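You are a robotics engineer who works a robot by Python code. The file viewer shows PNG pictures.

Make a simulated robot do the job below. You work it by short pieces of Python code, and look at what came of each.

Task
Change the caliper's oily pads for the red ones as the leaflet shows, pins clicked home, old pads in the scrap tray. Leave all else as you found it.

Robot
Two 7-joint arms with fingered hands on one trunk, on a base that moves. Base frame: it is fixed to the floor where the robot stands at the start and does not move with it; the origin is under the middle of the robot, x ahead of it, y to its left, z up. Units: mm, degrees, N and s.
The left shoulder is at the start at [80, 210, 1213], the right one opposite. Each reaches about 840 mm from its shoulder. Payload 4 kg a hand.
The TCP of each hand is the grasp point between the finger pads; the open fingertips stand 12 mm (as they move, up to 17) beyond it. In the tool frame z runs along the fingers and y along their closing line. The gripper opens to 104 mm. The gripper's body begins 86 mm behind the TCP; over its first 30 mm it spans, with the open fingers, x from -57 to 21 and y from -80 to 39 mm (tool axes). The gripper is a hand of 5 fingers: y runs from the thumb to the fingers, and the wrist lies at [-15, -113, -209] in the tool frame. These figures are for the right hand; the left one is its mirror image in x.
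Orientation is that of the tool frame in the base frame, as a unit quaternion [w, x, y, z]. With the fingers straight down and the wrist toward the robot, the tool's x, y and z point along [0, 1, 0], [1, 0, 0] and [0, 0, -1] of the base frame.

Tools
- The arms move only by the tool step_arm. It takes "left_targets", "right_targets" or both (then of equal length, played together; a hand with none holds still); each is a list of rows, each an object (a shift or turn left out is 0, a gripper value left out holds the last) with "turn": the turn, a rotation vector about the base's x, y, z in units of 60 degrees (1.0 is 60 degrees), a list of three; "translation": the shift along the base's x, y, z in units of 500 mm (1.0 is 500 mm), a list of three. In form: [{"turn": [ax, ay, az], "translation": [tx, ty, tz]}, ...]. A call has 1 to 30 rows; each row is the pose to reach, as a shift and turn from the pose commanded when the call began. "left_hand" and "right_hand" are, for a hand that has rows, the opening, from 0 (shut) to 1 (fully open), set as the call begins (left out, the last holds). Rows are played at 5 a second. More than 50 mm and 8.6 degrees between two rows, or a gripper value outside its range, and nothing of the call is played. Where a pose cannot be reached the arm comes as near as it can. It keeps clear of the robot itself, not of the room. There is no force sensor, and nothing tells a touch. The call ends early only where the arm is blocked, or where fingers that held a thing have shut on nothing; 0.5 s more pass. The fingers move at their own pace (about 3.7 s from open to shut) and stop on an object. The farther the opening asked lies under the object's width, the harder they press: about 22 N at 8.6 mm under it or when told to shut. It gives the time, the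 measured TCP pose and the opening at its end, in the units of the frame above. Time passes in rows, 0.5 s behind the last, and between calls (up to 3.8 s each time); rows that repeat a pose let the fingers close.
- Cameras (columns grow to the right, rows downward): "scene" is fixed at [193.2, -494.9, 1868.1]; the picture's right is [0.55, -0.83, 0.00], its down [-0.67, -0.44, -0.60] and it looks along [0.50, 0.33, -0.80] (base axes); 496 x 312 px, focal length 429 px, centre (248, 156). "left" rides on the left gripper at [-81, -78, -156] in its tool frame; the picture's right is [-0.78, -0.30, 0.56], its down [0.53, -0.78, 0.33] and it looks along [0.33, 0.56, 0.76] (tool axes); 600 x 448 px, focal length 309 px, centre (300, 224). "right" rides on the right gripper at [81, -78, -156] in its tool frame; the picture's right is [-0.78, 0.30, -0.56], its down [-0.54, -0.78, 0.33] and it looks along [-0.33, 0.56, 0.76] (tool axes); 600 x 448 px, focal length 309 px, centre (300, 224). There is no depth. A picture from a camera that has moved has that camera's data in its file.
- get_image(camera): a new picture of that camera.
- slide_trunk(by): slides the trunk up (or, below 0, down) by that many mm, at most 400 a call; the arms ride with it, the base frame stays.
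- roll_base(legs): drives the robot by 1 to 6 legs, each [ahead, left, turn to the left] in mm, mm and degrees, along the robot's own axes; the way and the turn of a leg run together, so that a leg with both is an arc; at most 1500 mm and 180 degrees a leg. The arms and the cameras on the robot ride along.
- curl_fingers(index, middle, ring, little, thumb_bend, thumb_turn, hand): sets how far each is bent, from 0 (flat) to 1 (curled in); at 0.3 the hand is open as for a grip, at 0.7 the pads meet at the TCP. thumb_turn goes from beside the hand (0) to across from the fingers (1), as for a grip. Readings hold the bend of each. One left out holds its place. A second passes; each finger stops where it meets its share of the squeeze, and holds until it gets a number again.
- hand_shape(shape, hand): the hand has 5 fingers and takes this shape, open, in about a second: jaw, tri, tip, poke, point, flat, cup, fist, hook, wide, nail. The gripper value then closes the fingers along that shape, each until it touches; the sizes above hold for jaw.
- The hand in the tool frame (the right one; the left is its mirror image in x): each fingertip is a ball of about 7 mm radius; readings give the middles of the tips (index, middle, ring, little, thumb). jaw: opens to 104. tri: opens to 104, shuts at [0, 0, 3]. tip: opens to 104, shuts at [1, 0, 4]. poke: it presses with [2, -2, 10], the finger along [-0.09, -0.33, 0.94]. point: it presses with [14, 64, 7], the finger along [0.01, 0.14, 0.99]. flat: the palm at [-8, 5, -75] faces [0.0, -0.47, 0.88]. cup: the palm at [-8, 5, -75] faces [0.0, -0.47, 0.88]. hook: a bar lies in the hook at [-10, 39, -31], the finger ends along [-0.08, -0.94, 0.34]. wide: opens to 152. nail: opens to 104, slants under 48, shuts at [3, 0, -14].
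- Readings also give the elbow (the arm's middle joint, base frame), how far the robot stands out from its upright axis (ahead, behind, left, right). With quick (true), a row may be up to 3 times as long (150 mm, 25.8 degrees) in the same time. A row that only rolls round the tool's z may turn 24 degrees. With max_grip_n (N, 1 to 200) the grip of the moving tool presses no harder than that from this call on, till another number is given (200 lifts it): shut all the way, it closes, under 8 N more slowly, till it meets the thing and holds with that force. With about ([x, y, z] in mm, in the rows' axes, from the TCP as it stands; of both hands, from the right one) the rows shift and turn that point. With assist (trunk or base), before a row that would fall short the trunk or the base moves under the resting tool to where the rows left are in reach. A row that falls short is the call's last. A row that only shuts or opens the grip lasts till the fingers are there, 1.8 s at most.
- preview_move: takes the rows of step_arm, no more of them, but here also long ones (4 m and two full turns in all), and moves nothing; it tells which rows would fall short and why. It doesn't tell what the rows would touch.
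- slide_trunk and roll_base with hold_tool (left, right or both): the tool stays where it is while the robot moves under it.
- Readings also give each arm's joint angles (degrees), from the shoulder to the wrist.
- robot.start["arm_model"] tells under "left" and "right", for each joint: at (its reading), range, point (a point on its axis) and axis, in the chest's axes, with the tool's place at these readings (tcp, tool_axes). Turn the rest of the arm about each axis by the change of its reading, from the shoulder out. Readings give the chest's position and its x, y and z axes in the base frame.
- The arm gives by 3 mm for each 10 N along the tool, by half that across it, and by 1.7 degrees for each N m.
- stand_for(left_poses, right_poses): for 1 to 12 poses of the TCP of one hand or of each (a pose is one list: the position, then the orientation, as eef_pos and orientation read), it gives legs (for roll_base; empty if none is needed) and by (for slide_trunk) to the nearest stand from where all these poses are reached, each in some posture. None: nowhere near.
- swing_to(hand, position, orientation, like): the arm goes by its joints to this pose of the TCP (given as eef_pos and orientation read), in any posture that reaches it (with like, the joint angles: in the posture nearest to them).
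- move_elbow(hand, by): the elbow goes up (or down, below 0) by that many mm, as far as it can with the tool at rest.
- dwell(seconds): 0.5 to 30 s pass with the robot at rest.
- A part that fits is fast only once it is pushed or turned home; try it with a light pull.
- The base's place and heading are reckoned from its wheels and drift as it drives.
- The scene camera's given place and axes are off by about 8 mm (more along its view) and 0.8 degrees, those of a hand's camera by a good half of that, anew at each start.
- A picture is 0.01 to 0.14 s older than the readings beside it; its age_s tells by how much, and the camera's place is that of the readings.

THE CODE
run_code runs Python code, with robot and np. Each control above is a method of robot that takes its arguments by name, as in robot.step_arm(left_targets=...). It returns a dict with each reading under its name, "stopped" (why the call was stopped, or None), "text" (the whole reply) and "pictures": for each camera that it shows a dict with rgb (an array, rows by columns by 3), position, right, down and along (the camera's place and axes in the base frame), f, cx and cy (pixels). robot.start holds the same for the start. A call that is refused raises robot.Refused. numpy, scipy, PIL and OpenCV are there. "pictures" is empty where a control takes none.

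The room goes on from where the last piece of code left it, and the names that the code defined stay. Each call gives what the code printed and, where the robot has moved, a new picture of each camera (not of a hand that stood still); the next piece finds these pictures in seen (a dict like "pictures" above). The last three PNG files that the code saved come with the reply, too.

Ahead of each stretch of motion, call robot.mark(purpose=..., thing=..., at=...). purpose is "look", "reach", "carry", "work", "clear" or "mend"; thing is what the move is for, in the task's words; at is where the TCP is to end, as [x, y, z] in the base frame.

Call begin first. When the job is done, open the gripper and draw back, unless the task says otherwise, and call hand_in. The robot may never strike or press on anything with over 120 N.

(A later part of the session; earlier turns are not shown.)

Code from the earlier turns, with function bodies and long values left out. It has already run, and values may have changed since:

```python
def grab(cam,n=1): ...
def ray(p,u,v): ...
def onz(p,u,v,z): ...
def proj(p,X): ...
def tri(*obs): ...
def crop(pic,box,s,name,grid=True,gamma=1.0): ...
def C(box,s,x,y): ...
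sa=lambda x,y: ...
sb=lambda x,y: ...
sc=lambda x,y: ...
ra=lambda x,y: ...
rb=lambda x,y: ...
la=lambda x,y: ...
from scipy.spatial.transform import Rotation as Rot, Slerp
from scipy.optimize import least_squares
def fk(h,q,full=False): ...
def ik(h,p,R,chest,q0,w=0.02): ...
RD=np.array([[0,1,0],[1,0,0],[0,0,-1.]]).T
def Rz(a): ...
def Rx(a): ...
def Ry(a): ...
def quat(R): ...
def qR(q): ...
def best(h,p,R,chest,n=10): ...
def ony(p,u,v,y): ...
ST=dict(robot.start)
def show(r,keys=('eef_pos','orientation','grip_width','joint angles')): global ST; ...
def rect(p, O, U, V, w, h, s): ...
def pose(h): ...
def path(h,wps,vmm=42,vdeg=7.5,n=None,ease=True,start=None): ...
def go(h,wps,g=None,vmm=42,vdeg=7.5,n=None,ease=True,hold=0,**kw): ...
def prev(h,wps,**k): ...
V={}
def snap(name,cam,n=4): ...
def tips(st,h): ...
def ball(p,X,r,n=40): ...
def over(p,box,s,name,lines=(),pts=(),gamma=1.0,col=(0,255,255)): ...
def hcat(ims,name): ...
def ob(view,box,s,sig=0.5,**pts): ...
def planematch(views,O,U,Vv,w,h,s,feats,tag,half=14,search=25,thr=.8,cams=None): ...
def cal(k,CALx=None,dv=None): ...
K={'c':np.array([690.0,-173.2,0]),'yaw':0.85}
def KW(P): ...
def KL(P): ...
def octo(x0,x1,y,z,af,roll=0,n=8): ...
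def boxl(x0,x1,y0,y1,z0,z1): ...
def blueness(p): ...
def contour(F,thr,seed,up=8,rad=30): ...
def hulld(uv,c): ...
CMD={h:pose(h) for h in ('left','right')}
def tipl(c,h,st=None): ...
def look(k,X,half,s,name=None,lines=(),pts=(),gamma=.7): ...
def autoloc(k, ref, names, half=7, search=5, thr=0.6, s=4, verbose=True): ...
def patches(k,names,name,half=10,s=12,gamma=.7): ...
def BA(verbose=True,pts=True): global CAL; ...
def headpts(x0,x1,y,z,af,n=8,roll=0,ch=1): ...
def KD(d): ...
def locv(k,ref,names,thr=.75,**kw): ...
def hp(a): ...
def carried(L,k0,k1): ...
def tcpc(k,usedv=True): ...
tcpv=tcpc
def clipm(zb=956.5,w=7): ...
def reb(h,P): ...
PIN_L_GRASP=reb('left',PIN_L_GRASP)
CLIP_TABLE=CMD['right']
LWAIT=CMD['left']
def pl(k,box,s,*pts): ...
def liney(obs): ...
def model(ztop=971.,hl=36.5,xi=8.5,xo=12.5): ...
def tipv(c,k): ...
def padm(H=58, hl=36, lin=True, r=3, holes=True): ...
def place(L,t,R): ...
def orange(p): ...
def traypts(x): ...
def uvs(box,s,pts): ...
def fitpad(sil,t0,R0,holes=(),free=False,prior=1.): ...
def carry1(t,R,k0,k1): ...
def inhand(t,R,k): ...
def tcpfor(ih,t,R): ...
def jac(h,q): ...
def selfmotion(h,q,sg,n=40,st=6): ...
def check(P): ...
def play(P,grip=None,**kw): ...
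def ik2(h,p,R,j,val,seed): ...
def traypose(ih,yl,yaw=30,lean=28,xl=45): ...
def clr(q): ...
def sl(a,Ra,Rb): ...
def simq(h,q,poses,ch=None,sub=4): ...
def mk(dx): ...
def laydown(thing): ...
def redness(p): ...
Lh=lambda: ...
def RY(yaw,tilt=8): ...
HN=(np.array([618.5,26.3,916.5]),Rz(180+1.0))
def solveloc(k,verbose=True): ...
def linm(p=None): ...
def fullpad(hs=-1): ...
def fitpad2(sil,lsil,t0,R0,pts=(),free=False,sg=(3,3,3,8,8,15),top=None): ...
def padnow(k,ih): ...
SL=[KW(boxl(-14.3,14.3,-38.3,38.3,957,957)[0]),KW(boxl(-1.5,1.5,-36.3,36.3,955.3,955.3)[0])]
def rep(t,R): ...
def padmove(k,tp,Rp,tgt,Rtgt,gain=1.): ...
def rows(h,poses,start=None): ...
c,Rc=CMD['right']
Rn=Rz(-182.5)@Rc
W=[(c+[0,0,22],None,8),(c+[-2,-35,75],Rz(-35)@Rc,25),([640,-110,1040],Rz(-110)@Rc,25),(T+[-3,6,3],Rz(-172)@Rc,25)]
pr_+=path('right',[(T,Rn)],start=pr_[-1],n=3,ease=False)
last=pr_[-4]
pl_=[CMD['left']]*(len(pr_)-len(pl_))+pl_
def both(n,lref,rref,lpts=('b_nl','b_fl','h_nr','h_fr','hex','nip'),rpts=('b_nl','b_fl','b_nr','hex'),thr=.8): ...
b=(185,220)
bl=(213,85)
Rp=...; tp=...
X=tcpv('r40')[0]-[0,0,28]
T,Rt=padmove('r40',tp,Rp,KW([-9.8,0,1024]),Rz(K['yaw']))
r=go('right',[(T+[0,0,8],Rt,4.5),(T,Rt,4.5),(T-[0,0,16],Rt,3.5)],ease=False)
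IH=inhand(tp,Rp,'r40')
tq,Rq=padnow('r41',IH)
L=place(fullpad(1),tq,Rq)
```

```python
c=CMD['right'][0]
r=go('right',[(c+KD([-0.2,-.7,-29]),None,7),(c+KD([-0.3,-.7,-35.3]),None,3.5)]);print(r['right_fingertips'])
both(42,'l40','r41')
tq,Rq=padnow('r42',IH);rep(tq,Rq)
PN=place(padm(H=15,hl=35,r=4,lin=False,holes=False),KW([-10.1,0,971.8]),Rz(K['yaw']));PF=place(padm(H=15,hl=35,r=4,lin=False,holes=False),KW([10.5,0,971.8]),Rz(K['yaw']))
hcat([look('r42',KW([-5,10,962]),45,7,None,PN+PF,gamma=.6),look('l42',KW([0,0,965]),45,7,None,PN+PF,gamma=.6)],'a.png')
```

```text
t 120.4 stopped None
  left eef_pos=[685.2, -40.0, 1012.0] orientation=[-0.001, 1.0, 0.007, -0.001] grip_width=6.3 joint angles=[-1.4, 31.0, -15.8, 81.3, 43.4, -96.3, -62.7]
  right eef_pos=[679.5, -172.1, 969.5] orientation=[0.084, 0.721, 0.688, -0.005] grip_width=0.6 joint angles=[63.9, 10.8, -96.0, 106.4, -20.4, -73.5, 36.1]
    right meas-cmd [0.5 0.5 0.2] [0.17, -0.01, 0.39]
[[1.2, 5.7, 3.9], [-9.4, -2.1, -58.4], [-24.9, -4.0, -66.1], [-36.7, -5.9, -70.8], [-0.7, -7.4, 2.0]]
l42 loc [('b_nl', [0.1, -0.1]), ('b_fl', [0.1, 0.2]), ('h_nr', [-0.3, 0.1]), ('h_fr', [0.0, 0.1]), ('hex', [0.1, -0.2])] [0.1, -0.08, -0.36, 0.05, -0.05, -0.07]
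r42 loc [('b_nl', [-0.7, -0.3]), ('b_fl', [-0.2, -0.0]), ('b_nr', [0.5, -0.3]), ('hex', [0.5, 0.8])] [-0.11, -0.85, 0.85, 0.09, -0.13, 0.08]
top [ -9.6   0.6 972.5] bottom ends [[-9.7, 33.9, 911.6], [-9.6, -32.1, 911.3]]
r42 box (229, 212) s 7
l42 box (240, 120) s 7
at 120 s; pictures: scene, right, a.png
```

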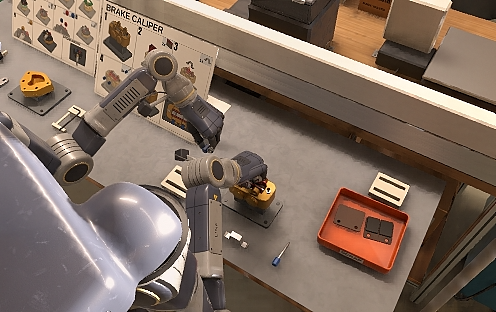

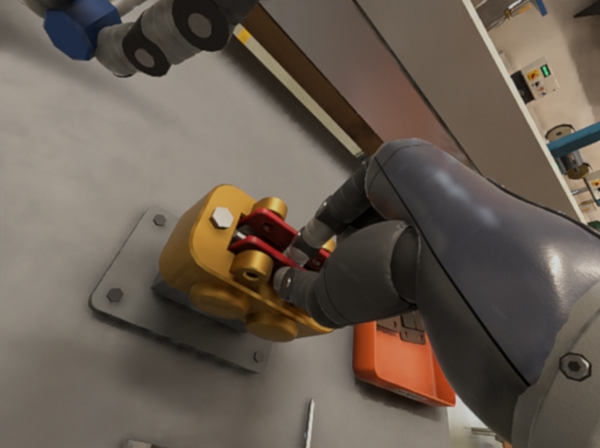

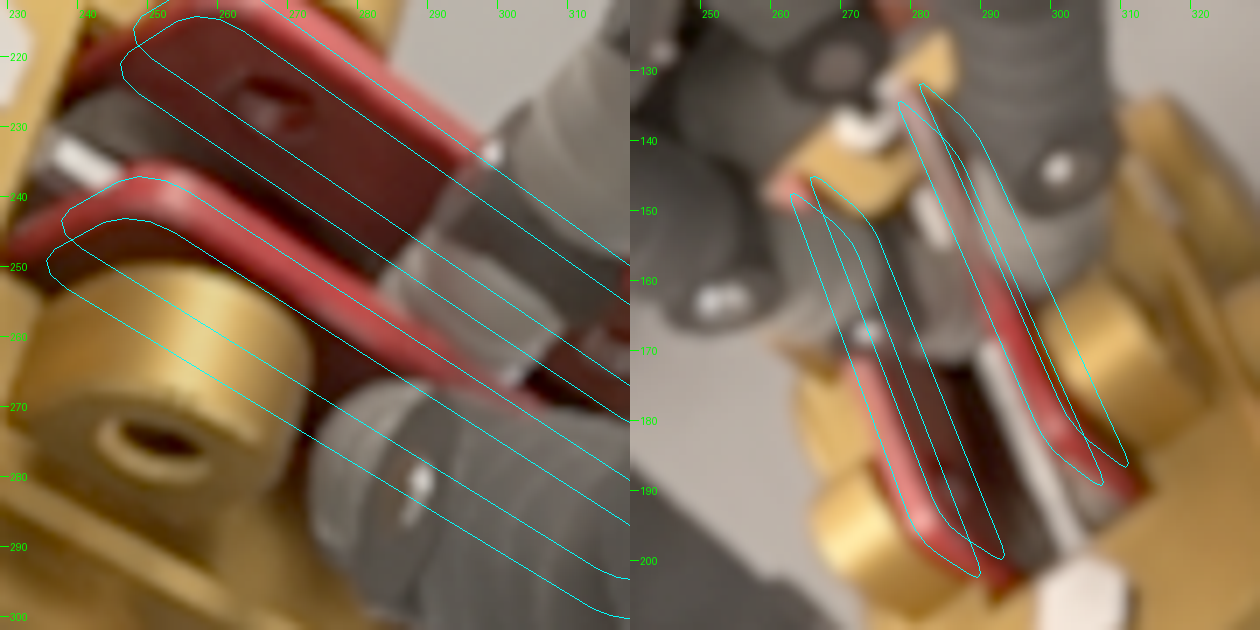

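```python
c=CMD['right'][0]
robot.mark(purpose='clear',thing='second red pad',at=(c+[0,0,28]).tolist())
p=path('right',[(c+KD([-2,0,-.3]),None)],n=3,ease=False);p+=path('right',[(c+KD([-2,0,28]),None,10)],start=p[-1])
r=play({'right':p},{'right':7.5})
both(43,'l40','r41')
hcat([look('r43',KW([-5,10,962]),45,7,None,PN+PF,gamma=.6),look('l43',KW([0,0,965]),45,7,None,PN+PF,gamma=.6)],'a.png')
CT_,RC=CLIP_TABLE
W=[([600,-196,995],Rz(62)@RD),(CT_+[2,0,65],RC),(CT_+[0,0,24],RC,22)]
print(simq('right',ST['right_joint angles'],path('right',W)).round()[::4])
robot.mark(purpose='reach',thing='spring clip',at=CT_.tolist())
r=go('right',W,g=42)
both(44,'l40','r16',rpts=('b_nr','b_fr','h_nl'),thr=.7)
CLT=carried([KW(a) for a in clipm()],'r14','r16')
print(tcpv('r44')[0]-CMD['right'][0],tcpv('r16')[0]-CT_)
hcat([look('r44',CT_-[0,0,10],55,6,None,CLT,gamma=.7),look('l44',CT_-[0,0,10],40,8,None,CLT,gamma=.7)],'b.png')
hcat([look('l44',KW([0,0,965]),42,7,None,gamma=.6),look('l16',KW([0,0,965]),42,7,None,gamma=.6)],'c.png')
```

```text
t 122.9 stopped None
  left eef_pos=[685.2, -40.0, 1012.1] orientation=[-0.001, 1.0, 0.007, -0.001] grip_width=6.3 joint angles=[-1.4, 31.0, -15.8, 81.3, 43.4, -96.3, -62.7]
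  right eef_pos=[677.6, -171.9, 997.0] orientation=[0.084, 0.721, 0.688, -0.005] grip_width=9.7 joint angles=[54.8, 12.0, -87.0, 110.3, -18.8, -79.0, 34.4]
    right meas-cmd [ 0.6  0.7 -0.3] [0.17, -0.01, 0.39]
l43 loc [('b_nl', [0.2, -0.1]), ('b_fl', [0.1, -0.0]), ('h_nr', [-0.1, 0.2]), ('h_fr', [-0.1, -0.1]), ('hex', [-0.1, 0.2])] [0.41, 0.05, -0.42, 0.01, 0.0, -0.03]
r43 loc [('b_nl', [-0.9, -0.3]), ('b_fl', [-0.1, 0.0]), ('b_nr', [0.3, -0.3]), ('hex', [0.4, 0.4])] [0.32, -0.4, 0.59, 0.11, -0.16, 0.07]
r43 box (204, 221) s 7
l43 box (240, 120) s 7
[[  60.   11.  -90.  111.  -17.  -77.   31.    0.]
 [  82.   31. -109.  117.   18.  -66.   11.    0.]
 [  80.   47. -106.  114.   56.  -59.  -20.    0.]
 [  75.   52. -106.  103.   79.  -62.  -56.    0.]
 [  72.   48. -110.   92.   82.  -60.  -72.    0.]]
t 127.3 stopped None
  left eef_pos=[685.2, -40.5, 1012.0] orientation=[-0.001, 1.0, 0.007, -0.001] grip_width=6.3 joint angles=[-1.4, 30.9, -15.8, 81.3, 43.4, -96.2, -62.8]
  right eef_pos=[577.0, -197.1, 903.7] orientation=[0.003, -0.012, 1.0, 0.004] grip_width=41.7 joint angles=[73.3, 47.6, -110.2, 92.7, 81.4, -60.5, -72.3]
    right meas-cmd [-0.2  0.8  1.8] [0.29, -0.22, 0.19]
l44 loc [('b_nl', [0.2, -0.0]), ('b_fl', [0.1, 0.1]), ('h_nr', [-0.0, 0.2]), ('h_fr', [-0.1, -0.3]), ('hex', [-0.0, 0.0])] [0.29, 0.03, -0.43, 0.04, -0.02, -0.07]
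r44 loc [('b_nr', [-0.0, -0.2]), ('b_fr', [0.0, 0.1]), ('h_nl', [-0.0, 0.2])] [0.11, 0.53, -0.42, -0.04, -0.01, -0.06]
[-0.1  0.7  1.5] [ 0.8  0.1 -0.8]
r44 box (209, 224) s 6
l44 box (369, 90) s 8
l44 box (243, 123) s 7
l16 box (242, 122) s 7
at 127 s; pictures: scene, right, a.png, b.png, c.png
```

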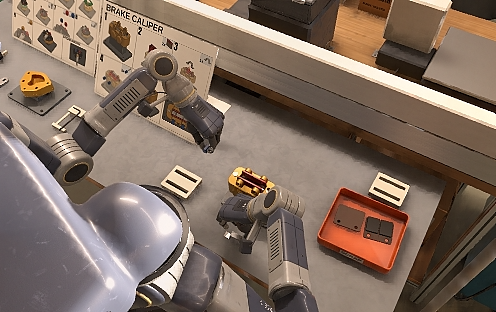

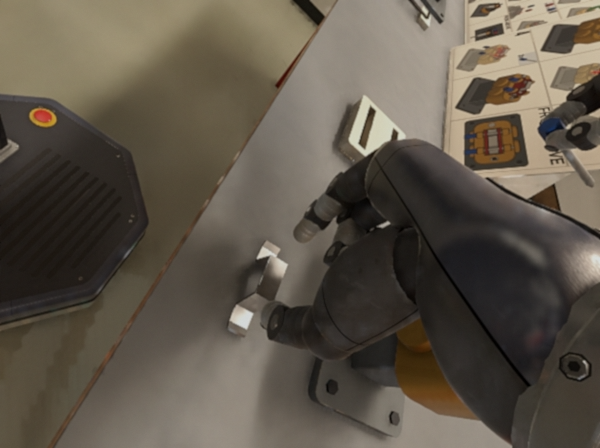

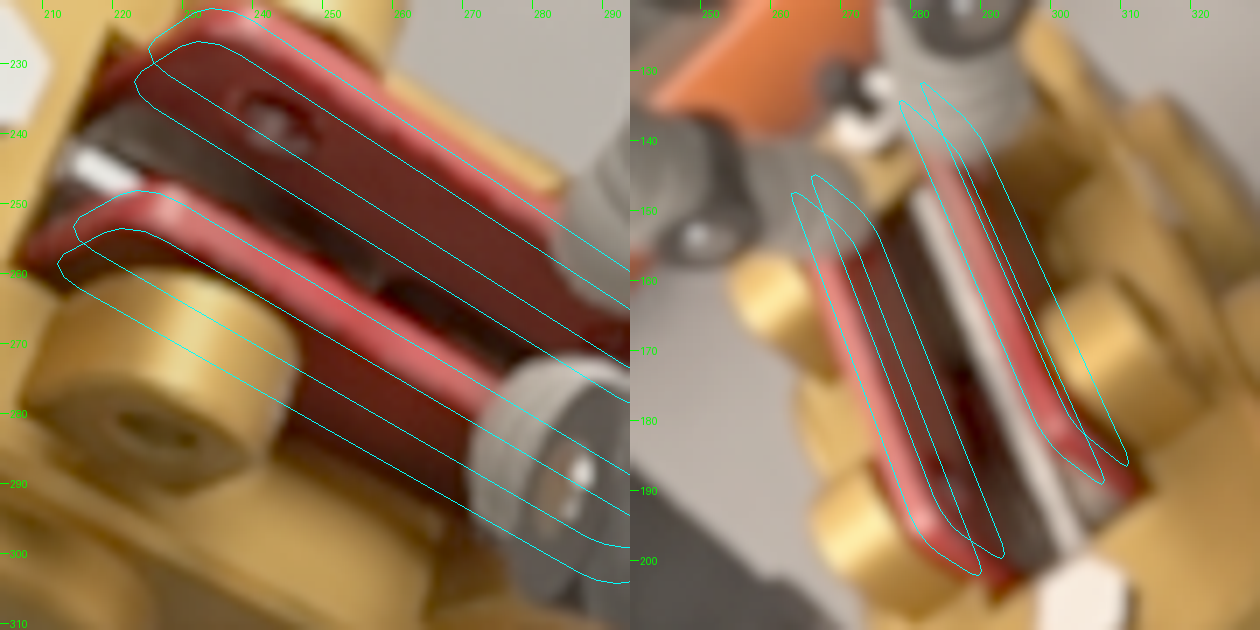

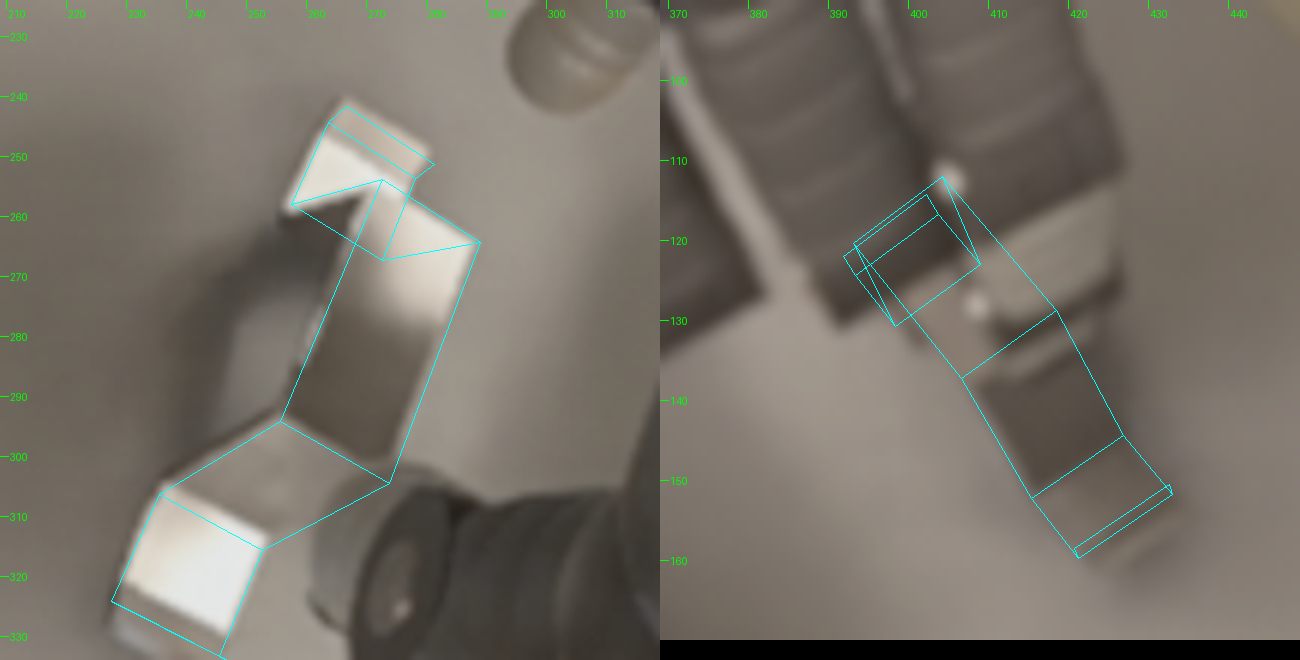

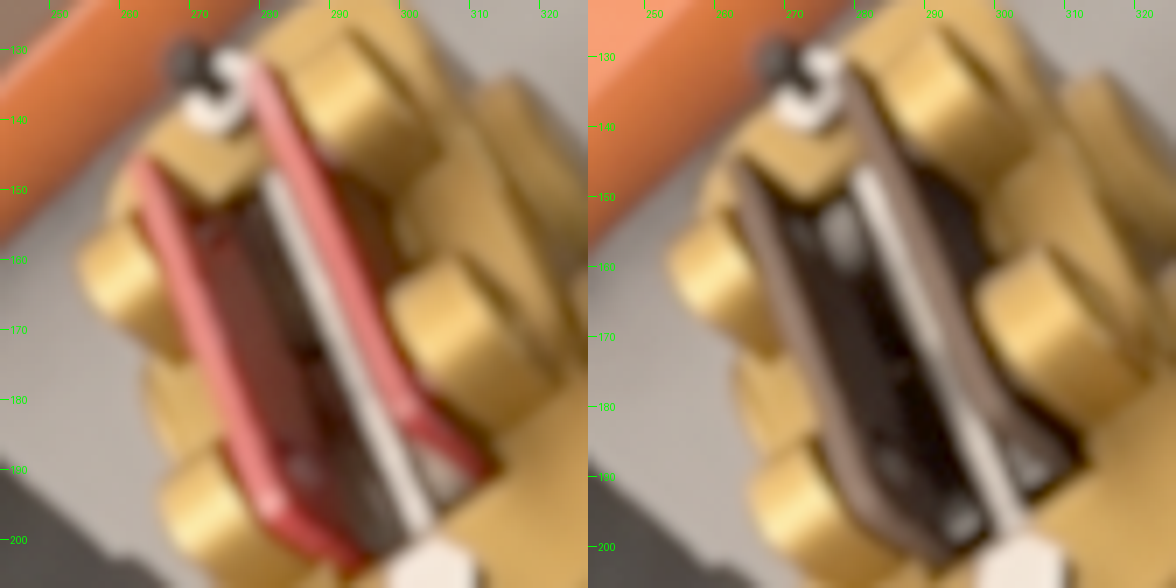

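```python
G=CT_+[0.6,0,-1.0]
r=go('right',[(G+[0,0,10],None,9),(G,None,6)])
r=play({'right':[CMD['right']]*4},{'right':0},max_grip_n=10);print(r['right_fingertips'])
both(45,'l40','r16',rpts=('b_nr','b_fr','h_nl'),thr=.7)
print(tcpv('r45')[0]-tcpv('r16')[0])
hcat([look('r45',tcpv('r45')[0]-[0,0,10],60,5,None,carried([KW(a) for a in clipm()],'r14','r45'),gamma=.7),look('r16',tcpv('r16')[0]-[0,0,10],60,5,None,CLT,gamma=.7)],'a.png')
```

```text
t 128.5 stopped None
  left eef_pos=[685.3, -40.5, 1012.0] orientation=[-0.001, 1.0, 0.007, -0.001] grip_width=6.3 joint angles=[-1.4, 30.9, -15.8, 81.3, 43.4, -96.2, -62.8]
  right eef_pos=[577.7, -198.1, 877.8] orientation=[0.003, -0.012, 1.0, 0.004] grip_width=41.7 joint angles=[72.7, 45.1, -111.1, 88.0, 81.1, -58.8, -76.0]
    right meas-cmd [-0.1 -0.2  0.9] [0.29, -0.22, 0.19]
t 130.7 stopped None
  left eef_pos=[685.2, -40.5, 1012.0] orientation=[-0.001, 1.0, 0.007, -0.001] grip_width=6.3 joint angles=[-1.4, 30.9, -15.8, 81.3, 43.4, -96.2, -62.8]
  right eef_pos=[577.6, -198.1, 878.2] orientation=[0.002, -0.012, 1.0, 0.003] grip_width=26.0 joint angles=[72.7, 45.1, -111.1, 88.1, 81.1, -58.8, -75.9]
    right meas-cmd [-0.2 -0.2  1.3] [0.18, -0.11, 0.19]
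[[0.3, 18.4, 4.2], [-8.2, -2.8, -56.4], [-25.3, -5.3, -64.0], [-35.9, -6.8, -69.7], [-0.6, -20.5, 2.8]]
l45 loc [('b_nl', [0.1, -0.1]), ('b_fl', [0.1, 0.0]), ('h_nr', [-0.1, 0.2]), ('h_fr', [-0.0, -0.1]), ('hex', [-0.0, -0.0])] [0.25, 0.1, -0.34, 0.05, -0.03, -0.06]
r45 loc [('b_nr', [0.0, -0.0]), ('b_fr', [0.0, 0.1]), ('h_nl', [0.0, -0.1])] [0.02, 0.0, 0.67, 0.07, -0.06, 0.02]
[0.3 0.9 0.1]
r45 box (224, 210) s 5
r16 box (224, 210) s 5
at 131 s; pictures: scene, right, a.png
```

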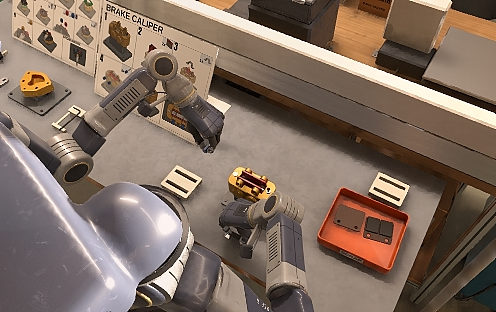

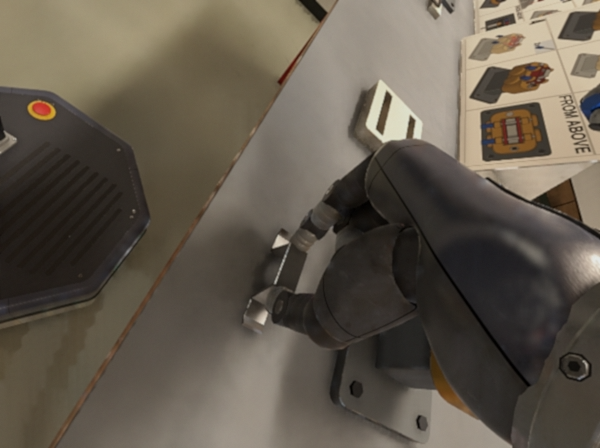

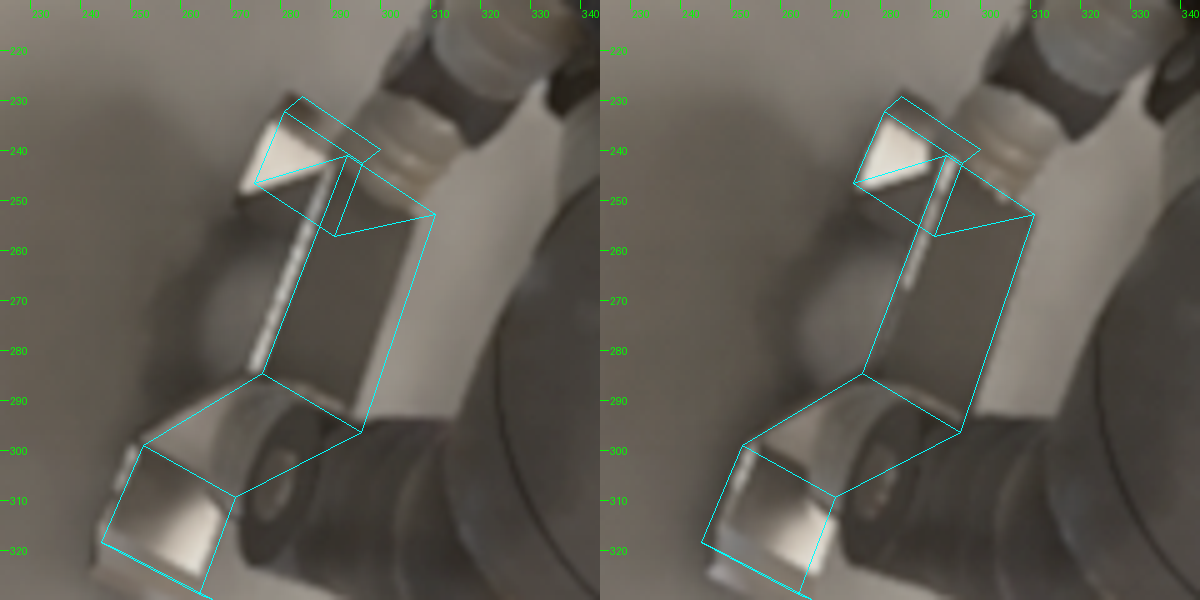

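```python
c,Rc=CMD['right'];t14=tcpv('r14')[0];print(KL(t14))
T=t14+KD([1.8,0,23])-[0.3,0.7,0.3]
robot.mark(purpose='carry',thing='spring clip',at=(T-[0,0,23]).tolist())
r=go('right',[(c+[0,0,25],None,14),([592,-194,985],None,35),(T+[-22,-4,6],None,32),(T,None,14)]);print(r['right_fingertips'])
both(46,'l40','r13',rpts=('b_nr','b_fr','b_nl','h_nl','nip'),thr=.75)
L=carried([KW(a) for a in clipm()],'r14','r46')
X=tcpv('r46')[0]-[0,0,18]
look('r46',X,65,8,'a.png',L+PN[:2],gamma=.7);look('l46',X,45,10,'b.png',L,gamma=.7)
```

```text
[  0.3   1.7 980.1]
t 133.1 stopped None
  left eef_pos=[685.4, -40.4, 1011.9] orientation=[-0.001, 1.0, 0.007, -0.001] grip_width=6.3 joint angles=[-1.4, 30.9, -15.8, 81.6, 43.4, -96.4, -62.6]
  right eef_pos=[693.1, -171.1, 1002.6] orientation=[0.003, -0.012, 1.0, 0.004] grip_width=25.6 joint angles=[47.1, 59.9, -86.4, 80.7, 92.8, -69.7, -64.8]
    right meas-cmd [ 1.6  1.1 -0.2] [0.29, -0.22, 0.19]
[[0.3, 18.4, 4.2], [-7.9, -2.0, -59.0], [-25.5, -4.5, -64.8], [-36.9, -5.5, -71.1], [-0.6, -20.5, 2.8]]
l46 loc [('b_nl', [-0.1, -0.1]), ('b_fl', [-0.0, 0.3]), ('h_nr', [-0.3, 0.0]), ('h_fr', [-0.0, 0.2]), ('hex', [0.6, -0.3])] [-0.14, -0.18, -0.67, 0.07, -0.11, -0.12]
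r46 loc [('b_nr', [-0.2, 0.1]), ('b_fr', [-0.0, -0.3]), ('b_nl', [0.5, 0.8]), ('h_nl', [-0.1, -0.2]), ('nip', [0.0, 0.1])] [1.05, -0.33, 0.03, 0.04, -0.1, -0.03]
r46 box (213, 208) s 8
l46 box (224, 114) s 10
at 133 s; pictures: scene, right, a.png, b.png
```

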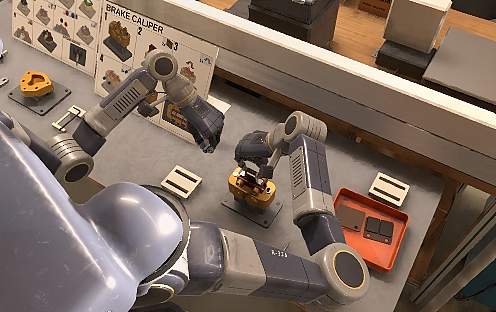

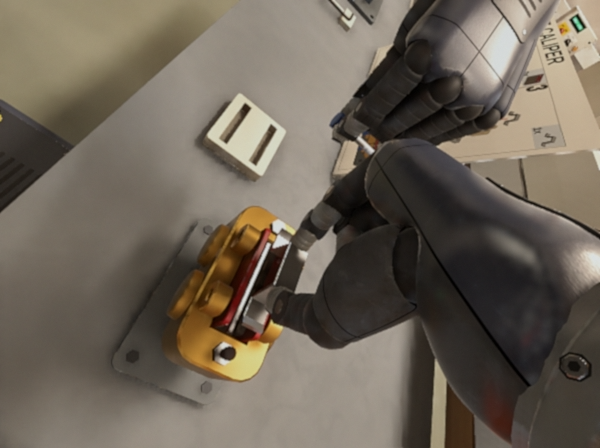

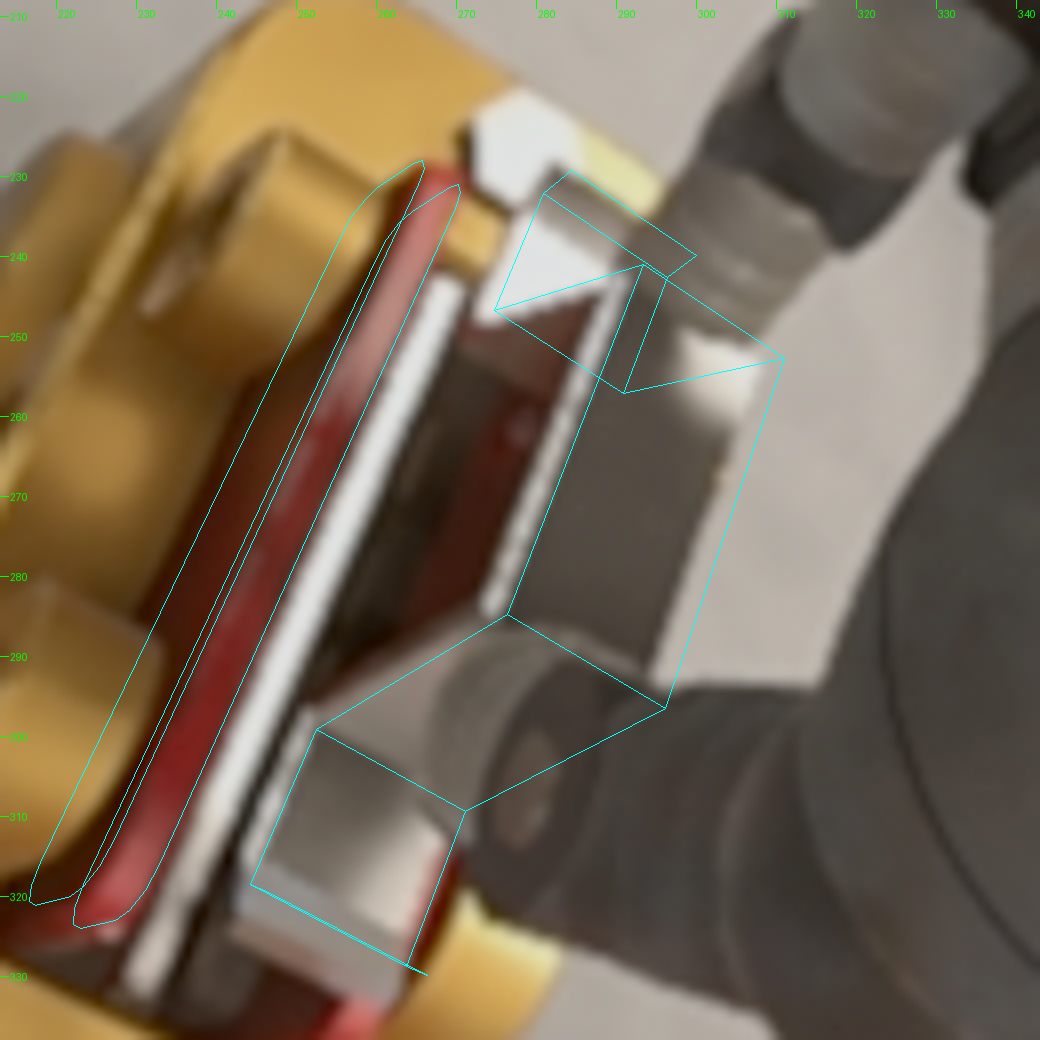

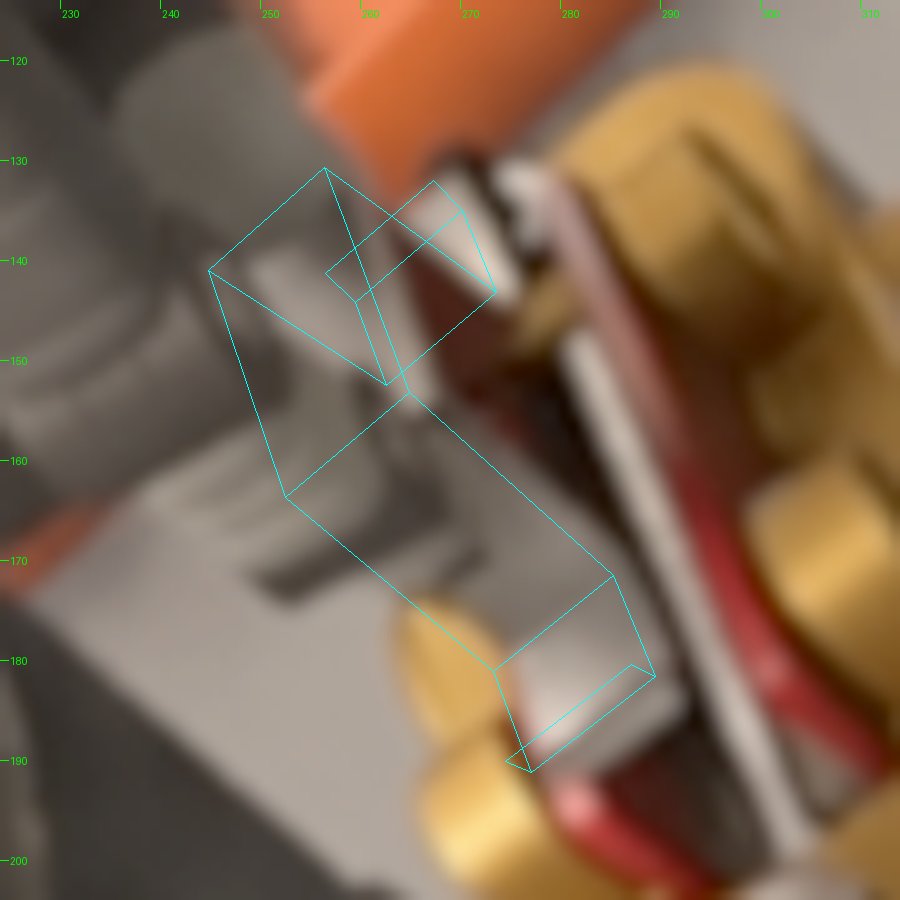

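```python
f15=uvs((220,213),8,[(520,116),(440,283),(207,888),(272,678),(590,232),(478,565)]);f46=uvs((213,208),8,[(553,163),(473,325),(230,930),(305,708),(617,272),(490,612)])
c14=cal('r14');X3=np.array([onz(c14,*uv,z) for uv,z in zip(f15,(960.5,956,960,957,982,982))])
g12=uvs((235,115),10,[(722,765),(592,852),(494,478)]);g46=uvs((224,114),10,[(688,702),(556,782),(436,398)])
Y3=np.array([onz(cal('l12'),*uv,z) for uv,z in zip(g12,(960,960,982.3))])
X3c,Y3c,C3=carried([X3,Y3,KW([[0,.4,957]])],'r14','r46');C3=C3[0]
def f(x):
    Q=Rot.from_rotvec(np.radians(x[3:])).as_matrix();m=lambda P:(P-C3)@Q.T+C3+x[:3]
    return np.r_[(proj(cal('r46'),m(X3c))-f46).ravel()/.7,(proj(cal('l46'),m(Y3c))-g46).ravel()/.7,x/[3,3,1,2,2,3]]
s=least_squares(f,np.zeros(6));cc=KL(C3+s.x[:3]);print(s.x,np.sqrt((s.fun[:-6]**2).mean()),cc)
dR=tcpv('r46')[1]@tcpv('r14')[1].T;print(np.degrees(Rot.from_matrix(dR).as_rotvec()))
d=np.array([0.3,0,957.3])-cc;assert abs(d[:2]).max()<3 and abs(s.x[3:]).max()<2.2
c=CMD['right'][0]
r=go('right',[(c+KD([d[0],d[1],-3]),None,3),(c+KD(d),None,4)]);print(r['right_fingertips'])
both(47,'l40','r13',rpts=('b_nr','b_fr','h_nl','nip'),lpts=('b_nl','b_fl','h_nr','h_fr'),thr=.75)
hcat([look('r47',KW([0,0,968]),62,5,None,[KW(a) for a in clipm()][:2],gamma=.6),look('r14',KW([0,0,968]),62,5,None,[KW(a) for a in clipm()][:2],gamma=.6)],'a.png')
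hcat([look('l47',KW([0,0,965]),42,7,None,gamma=.6),look('l14',KW([0,0,965]),42,7,None,gamma=.6)],'b.png')
```

```text
[-1.5 -0.4 -1.9  0.4 -0.3  0. ] 0.9740253179103746 [  2.    0.5 977.4]
[ 0.3 -0.3  0.2]
t 134.9 stopped None
  left eef_pos=[685.2, -40.5, 1012.1] orientation=[-0.001, 1.0, 0.007, -0.001] grip_width=6.3 joint angles=[-1.4, 31.0, -15.8, 81.6, 43.4, -96.4, -62.6]
  right eef_pos=[691.4, -173.6, 983.7] orientation=[0.003, -0.012, 1.0, 0.004] grip_width=25.6 joint angles=[47.4, 57.6, -87.5, 79.3, 91.4, -68.4, -66.8]
    right meas-cmd [ 1.6 -0.9  1. ] [0.29, -0.22, 0.19]
[[0.3, 18.4, 4.2], [-7.9, -2.0, -59.0], [-25.5, -4.5, -64.8], [-36.9, -5.5, -71.1], [-0.6, -20.5, 2.8]]
l47 loc [('b_nl', [0.1, -0.2]), ('b_fl', [0.1, -0.1]), ('h_nr', [-0.1, 0.2]), ('h_fr', [0.0, -0.0])] [0.23, 0.17, -0.19, 0.03, -0.03, -0.09]
r47 loc [('b_nr', [0.1, -0.1]), ('b_fr', [0.1, -0.0]), ('h_nl', [-0.0, 0.0]), ('nip', [-0.1, 0.1])] [-0.1, 0.02, -0.48, 0.04, -0.04, 0.01]
r47 box (216, 211) s 5
r14 box (219, 211) s 5
l47 box (243, 123) s 7
l14 box (242, 122) s 7
at 135 s; pictures: scene, right, a.png, b.png
```

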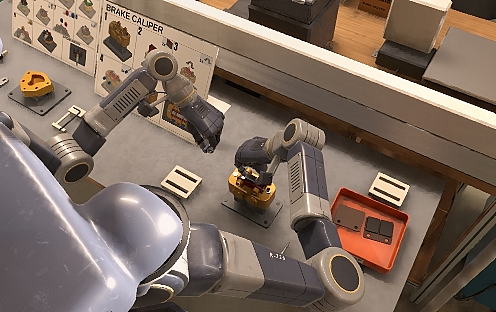

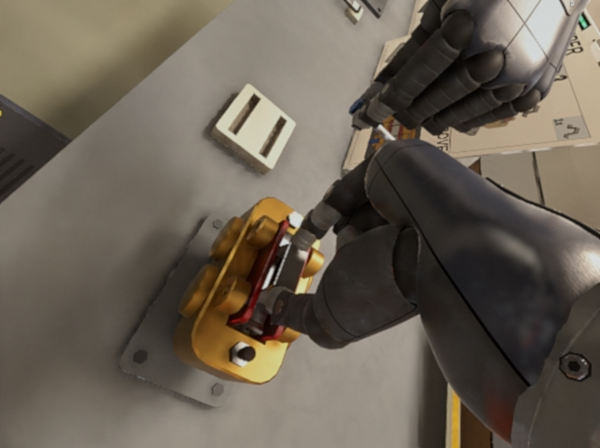

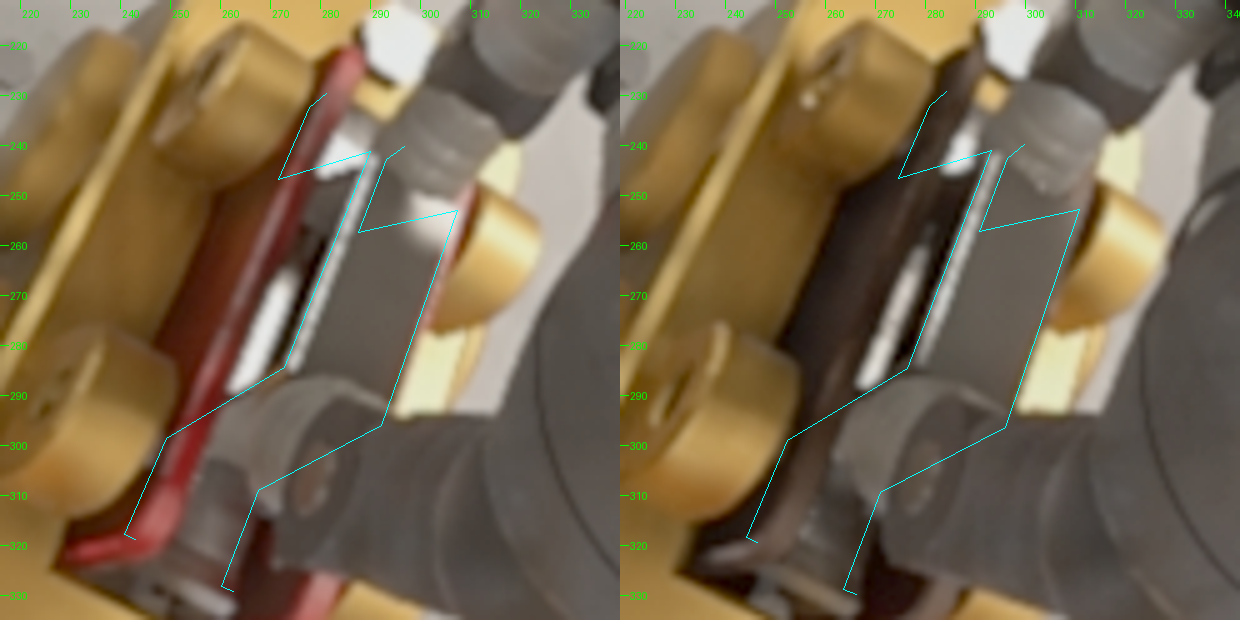

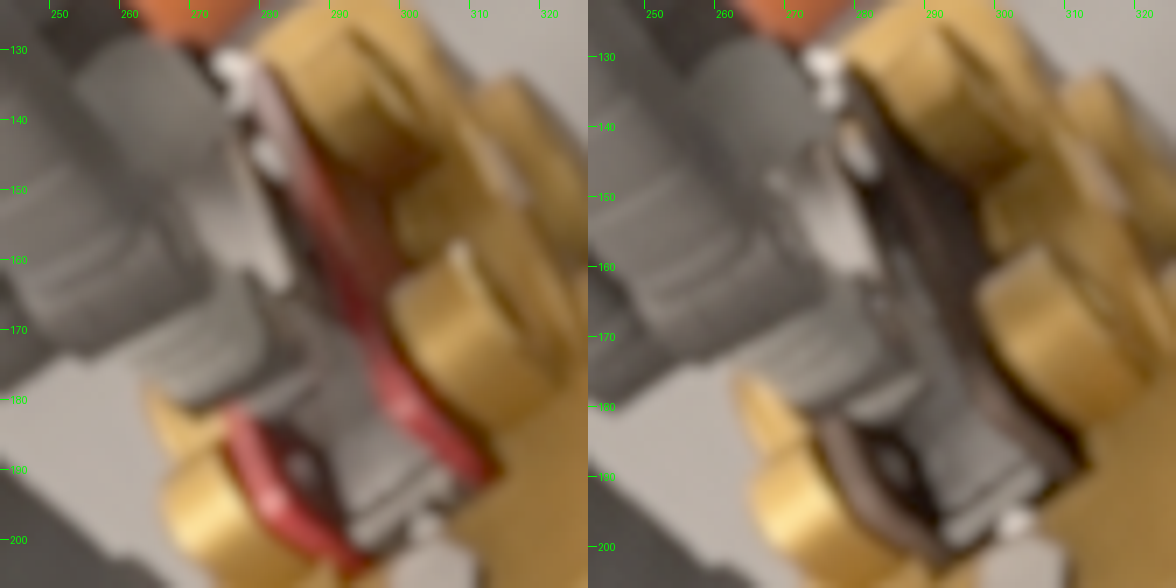

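```python
c=CMD['right'][0];RW=np.array([666,-292,1016.])
robot.mark(purpose='clear',thing='spring clip',at=RW.tolist())
p=path('right',[(c-[0,0,1.2],None)],n=1)*3;p+=path('right',[(c+[0,0,24],None,12),(RW,None,36)],start=p[-1])
r=play({'right':p},{'right':41})
both(48,'l40','r12',rpts=('b_nr','b_fr','b_nl','h_nl','h_fr','hex'),thr=.75)
hcat([look('l48',KW([0,0,965]),42,7,None,[KW(a) for a in clipm()][:2],gamma=.6),look('l12',KW([0,0,965]),42,7,None,[KW(a) for a in clipm()][:2],gamma=.6)],'a.png')
hcat([look('r48',KW([0,0,965]),42,7,None,[KW(a) for a in clipm()][:2],gamma=.6),look('r12',KW([0,0,965]),42,7,None,[KW(a) for a in clipm()][:2],gamma=.6)],'b.png')
hcat([crop(V[k],(265,245,335,320),8,'/tmp/x.jpg',gamma=.6) for k in ('l11','l48')],'c.png')
```

```text
t 137.3 stopped None
  left eef_pos=[686.6, -39.7, 1011.6] orientation=[-0.001, 1.0, 0.007, -0.001] grip_width=6.3 joint angles=[-1.4, 31.0, -15.8, 81.4, 43.4, -96.3, -62.7]
  right eef_pos=[667.1, -292.0, 1014.9] orientation=[0.003, -0.013, 1.0, 0.006] grip_width=41.2 joint angles=[64.5, 61.8, -86.6, 81.6, 98.2, -79.6, -78.6]
    right meas-cmd [ 1.1  0.  -1.1] [0.52, -0.22, 0.3]
l48 loc [('b_nl', [0.3, -0.2]), ('b_fl', [0.1, -0.0]), ('h_nr', [-0.1, 0.0]), ('h_fr', [-0.1, 0.1]), ('hex', [-0.0, 0.2])] [0.81, -0.0, -0.28, -0.0, -0.07, -0.02]
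r48 loc [('b_nr', [0.1, 0.1]), ('b_fr', [-0.1, -0.3]), ('b_nl', [0.0, 0.0]), ('h_nl', [-0.2, -0.1]), ('h_fr', [-0.2, -0.0]), ('hex', [0.5, 0.3])] [0.82, 0.13, 0.2, 0.04, -0.01, 0.0]
l48 box (243, 124) s 7
l12 box (243, 122) s 7
r48 box (280, 145) s 7
r12 box (279, 144) s 7
at 137 s; pictures: scene, right, a.png, b.png, c.png
```

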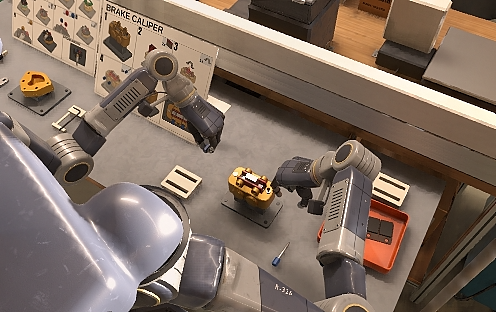

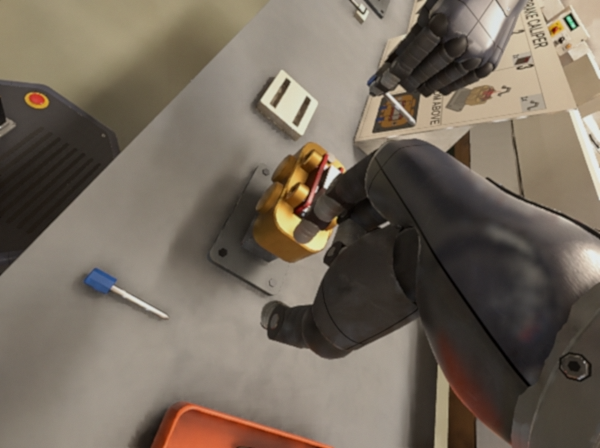

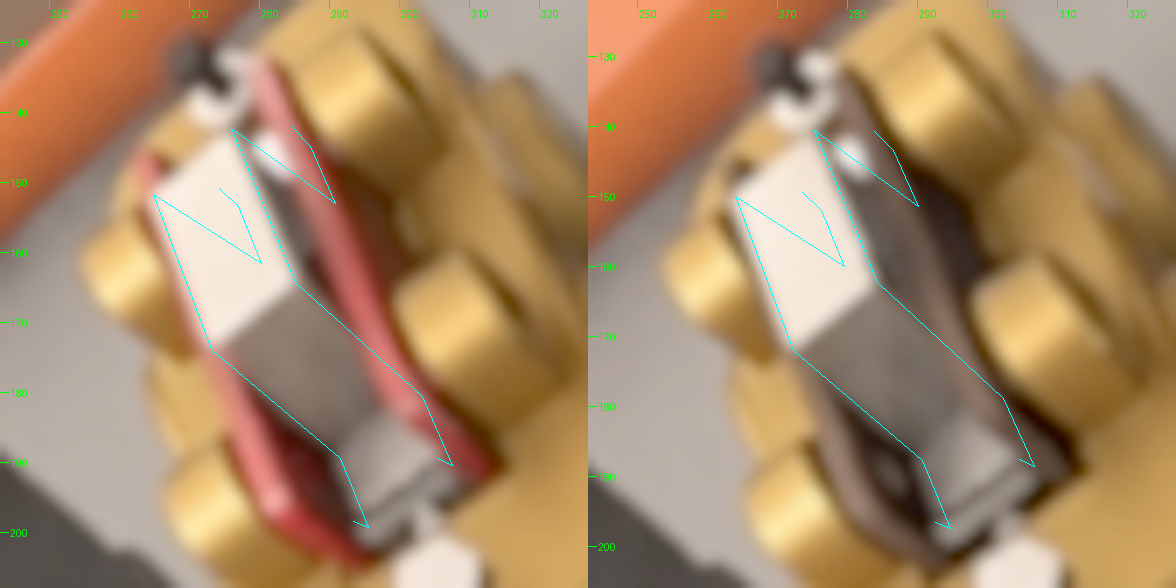

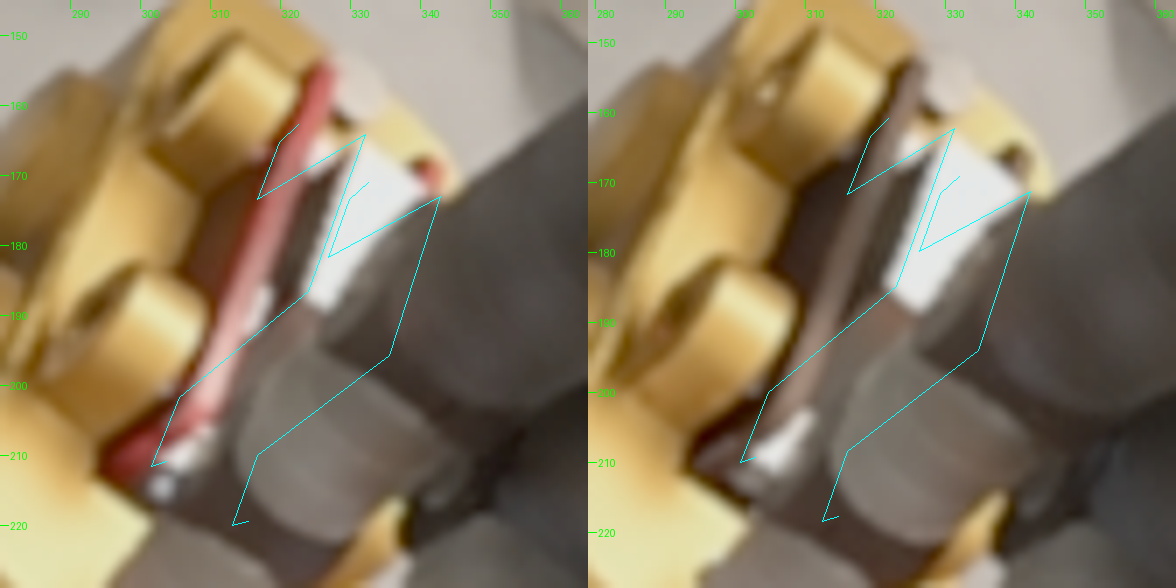

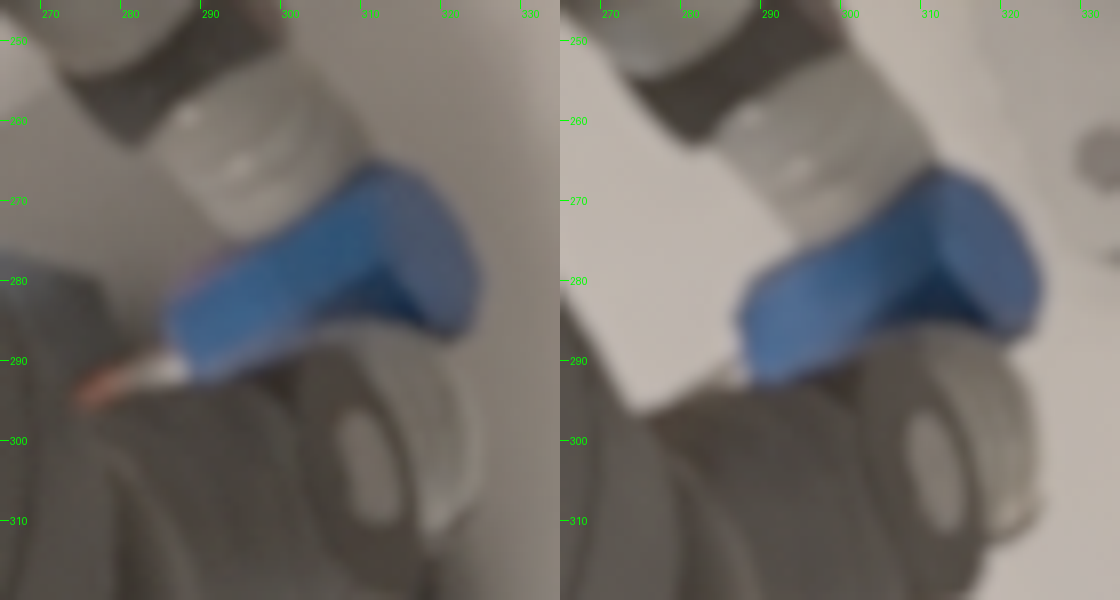

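```python
def pinm(full=True):
    # pin frame: origin under the head, +x toward the tip
    return np.array([[-20,0,0],[0,0,0],[50.5,0,0],[55,0,0.]])
def pinsil(c,t,a):
    d=t-c['position'];n=np.cross(a,d);n/=np.linalg.norm(n)
    return [np.array([t+n*2.55,t+a*50+n*2.55,t+a*55+n*.9,t+a*55-n*.9,t+a*50-n*2.55,t-n*2.55])]
# in-hand pose from the moment of the grasp
tL,RLp=KW([-25.4,23.1,964]),Rz(K['yaw']);IHL=inhand(tL,RLp,'l10');print(IHL[0])
GL0,RL0=PIN_L_GRASP
P=GL0+KD([-65,0,0])
robot.mark(purpose='carry',thing='left pin',at=P.tolist())
W=[([596,-105,1000],RL0,36),(P+KD([-3,6,5]),RL0,25),(P,RL0,5)]
r=go('left',W)
def both2(n,lref,rref,lpts,rpts,thr=.75):both(n,lref,rref,lpts=lpts,rpts=rpts,thr=thr)
both2(49,'l11','r48',('b_nl','b_fl'),('b_nr','b_fr','b_nl','hex'))
ims=[]
for l,r_ in (('l11','r11'),('l49','r49')):
    t,R=padnow(l,IHL);print(l,KL(t),KL(t+55*R[:,0]));ims.append(look(r_,KW([-55,23,964]),40,8,None,pinsil(cal(r_),KW([KL(t)[0],23.1,964]),KD([1,0,0])),gamma=.8))
hcat(ims,'a.png')
ims=[]
for l,r_ in (('l12','r12'),('l48','r48'),('l44','r44')):
    t,R=padnow(l,IHL);ims.append(look(r_,t+R[:,0]*28,26,8,None,pinsil(cal(r_),t,R[:,0]),gamma=.8))
hcat(ims,'b.png')
```

```text
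[9.6 0.3 4.5]
t 139.4 stopped None
  left eef_pos=[587.1, -152.4, 967.4] orientation=[-0.002, 1.0, 0.007, -0.001] grip_width=6.3 joint angles=[-15.1, 19.5, -23.6, 88.5, 35.5, -81.6, -47.7]
  right eef_pos=[667.3, -291.7, 1014.9] orientation=[0.002, -0.012, 1.0, 0.004] grip_width=41.2 joint angles=[64.3, 61.9, -86.6, 81.5, 98.1, -79.6, -78.5]
    left meas-cmd [-1.3 -1.  -1. ] [0.03, 0.12, -0.13]
l49 loc [('b_nl', [-0.2, 0.0]), ('b_fl', [0.2, -0.1])] [-0.25, -0.54, -0.38, -0.07, 0.12, -0.06]
r49 loc [('b_nr', [-0.0, 0.1]), ('b_fr', [-0.2, -0.4]), ('b_nl', [-0.3, 0.0]), ('hex', [0.6, 0.2])] [-0.1, 0.2, 0.08, 0.07, 0.14, -0.02]
l11 [-90.9  23.2 963.7] [-35.9  23.  963.5]
r11 box (243, 95) s 8
l49 [-91.9  23.2 964.2] [-36.9  22.9 963.8]
r49 box (243, 96) s 8
r12 box (373, 80) s 8
r48 box (374, 83) s 8
r44 box (551, 138) s 8
at 139 s; pictures: scene, left, a.png, b.png
```

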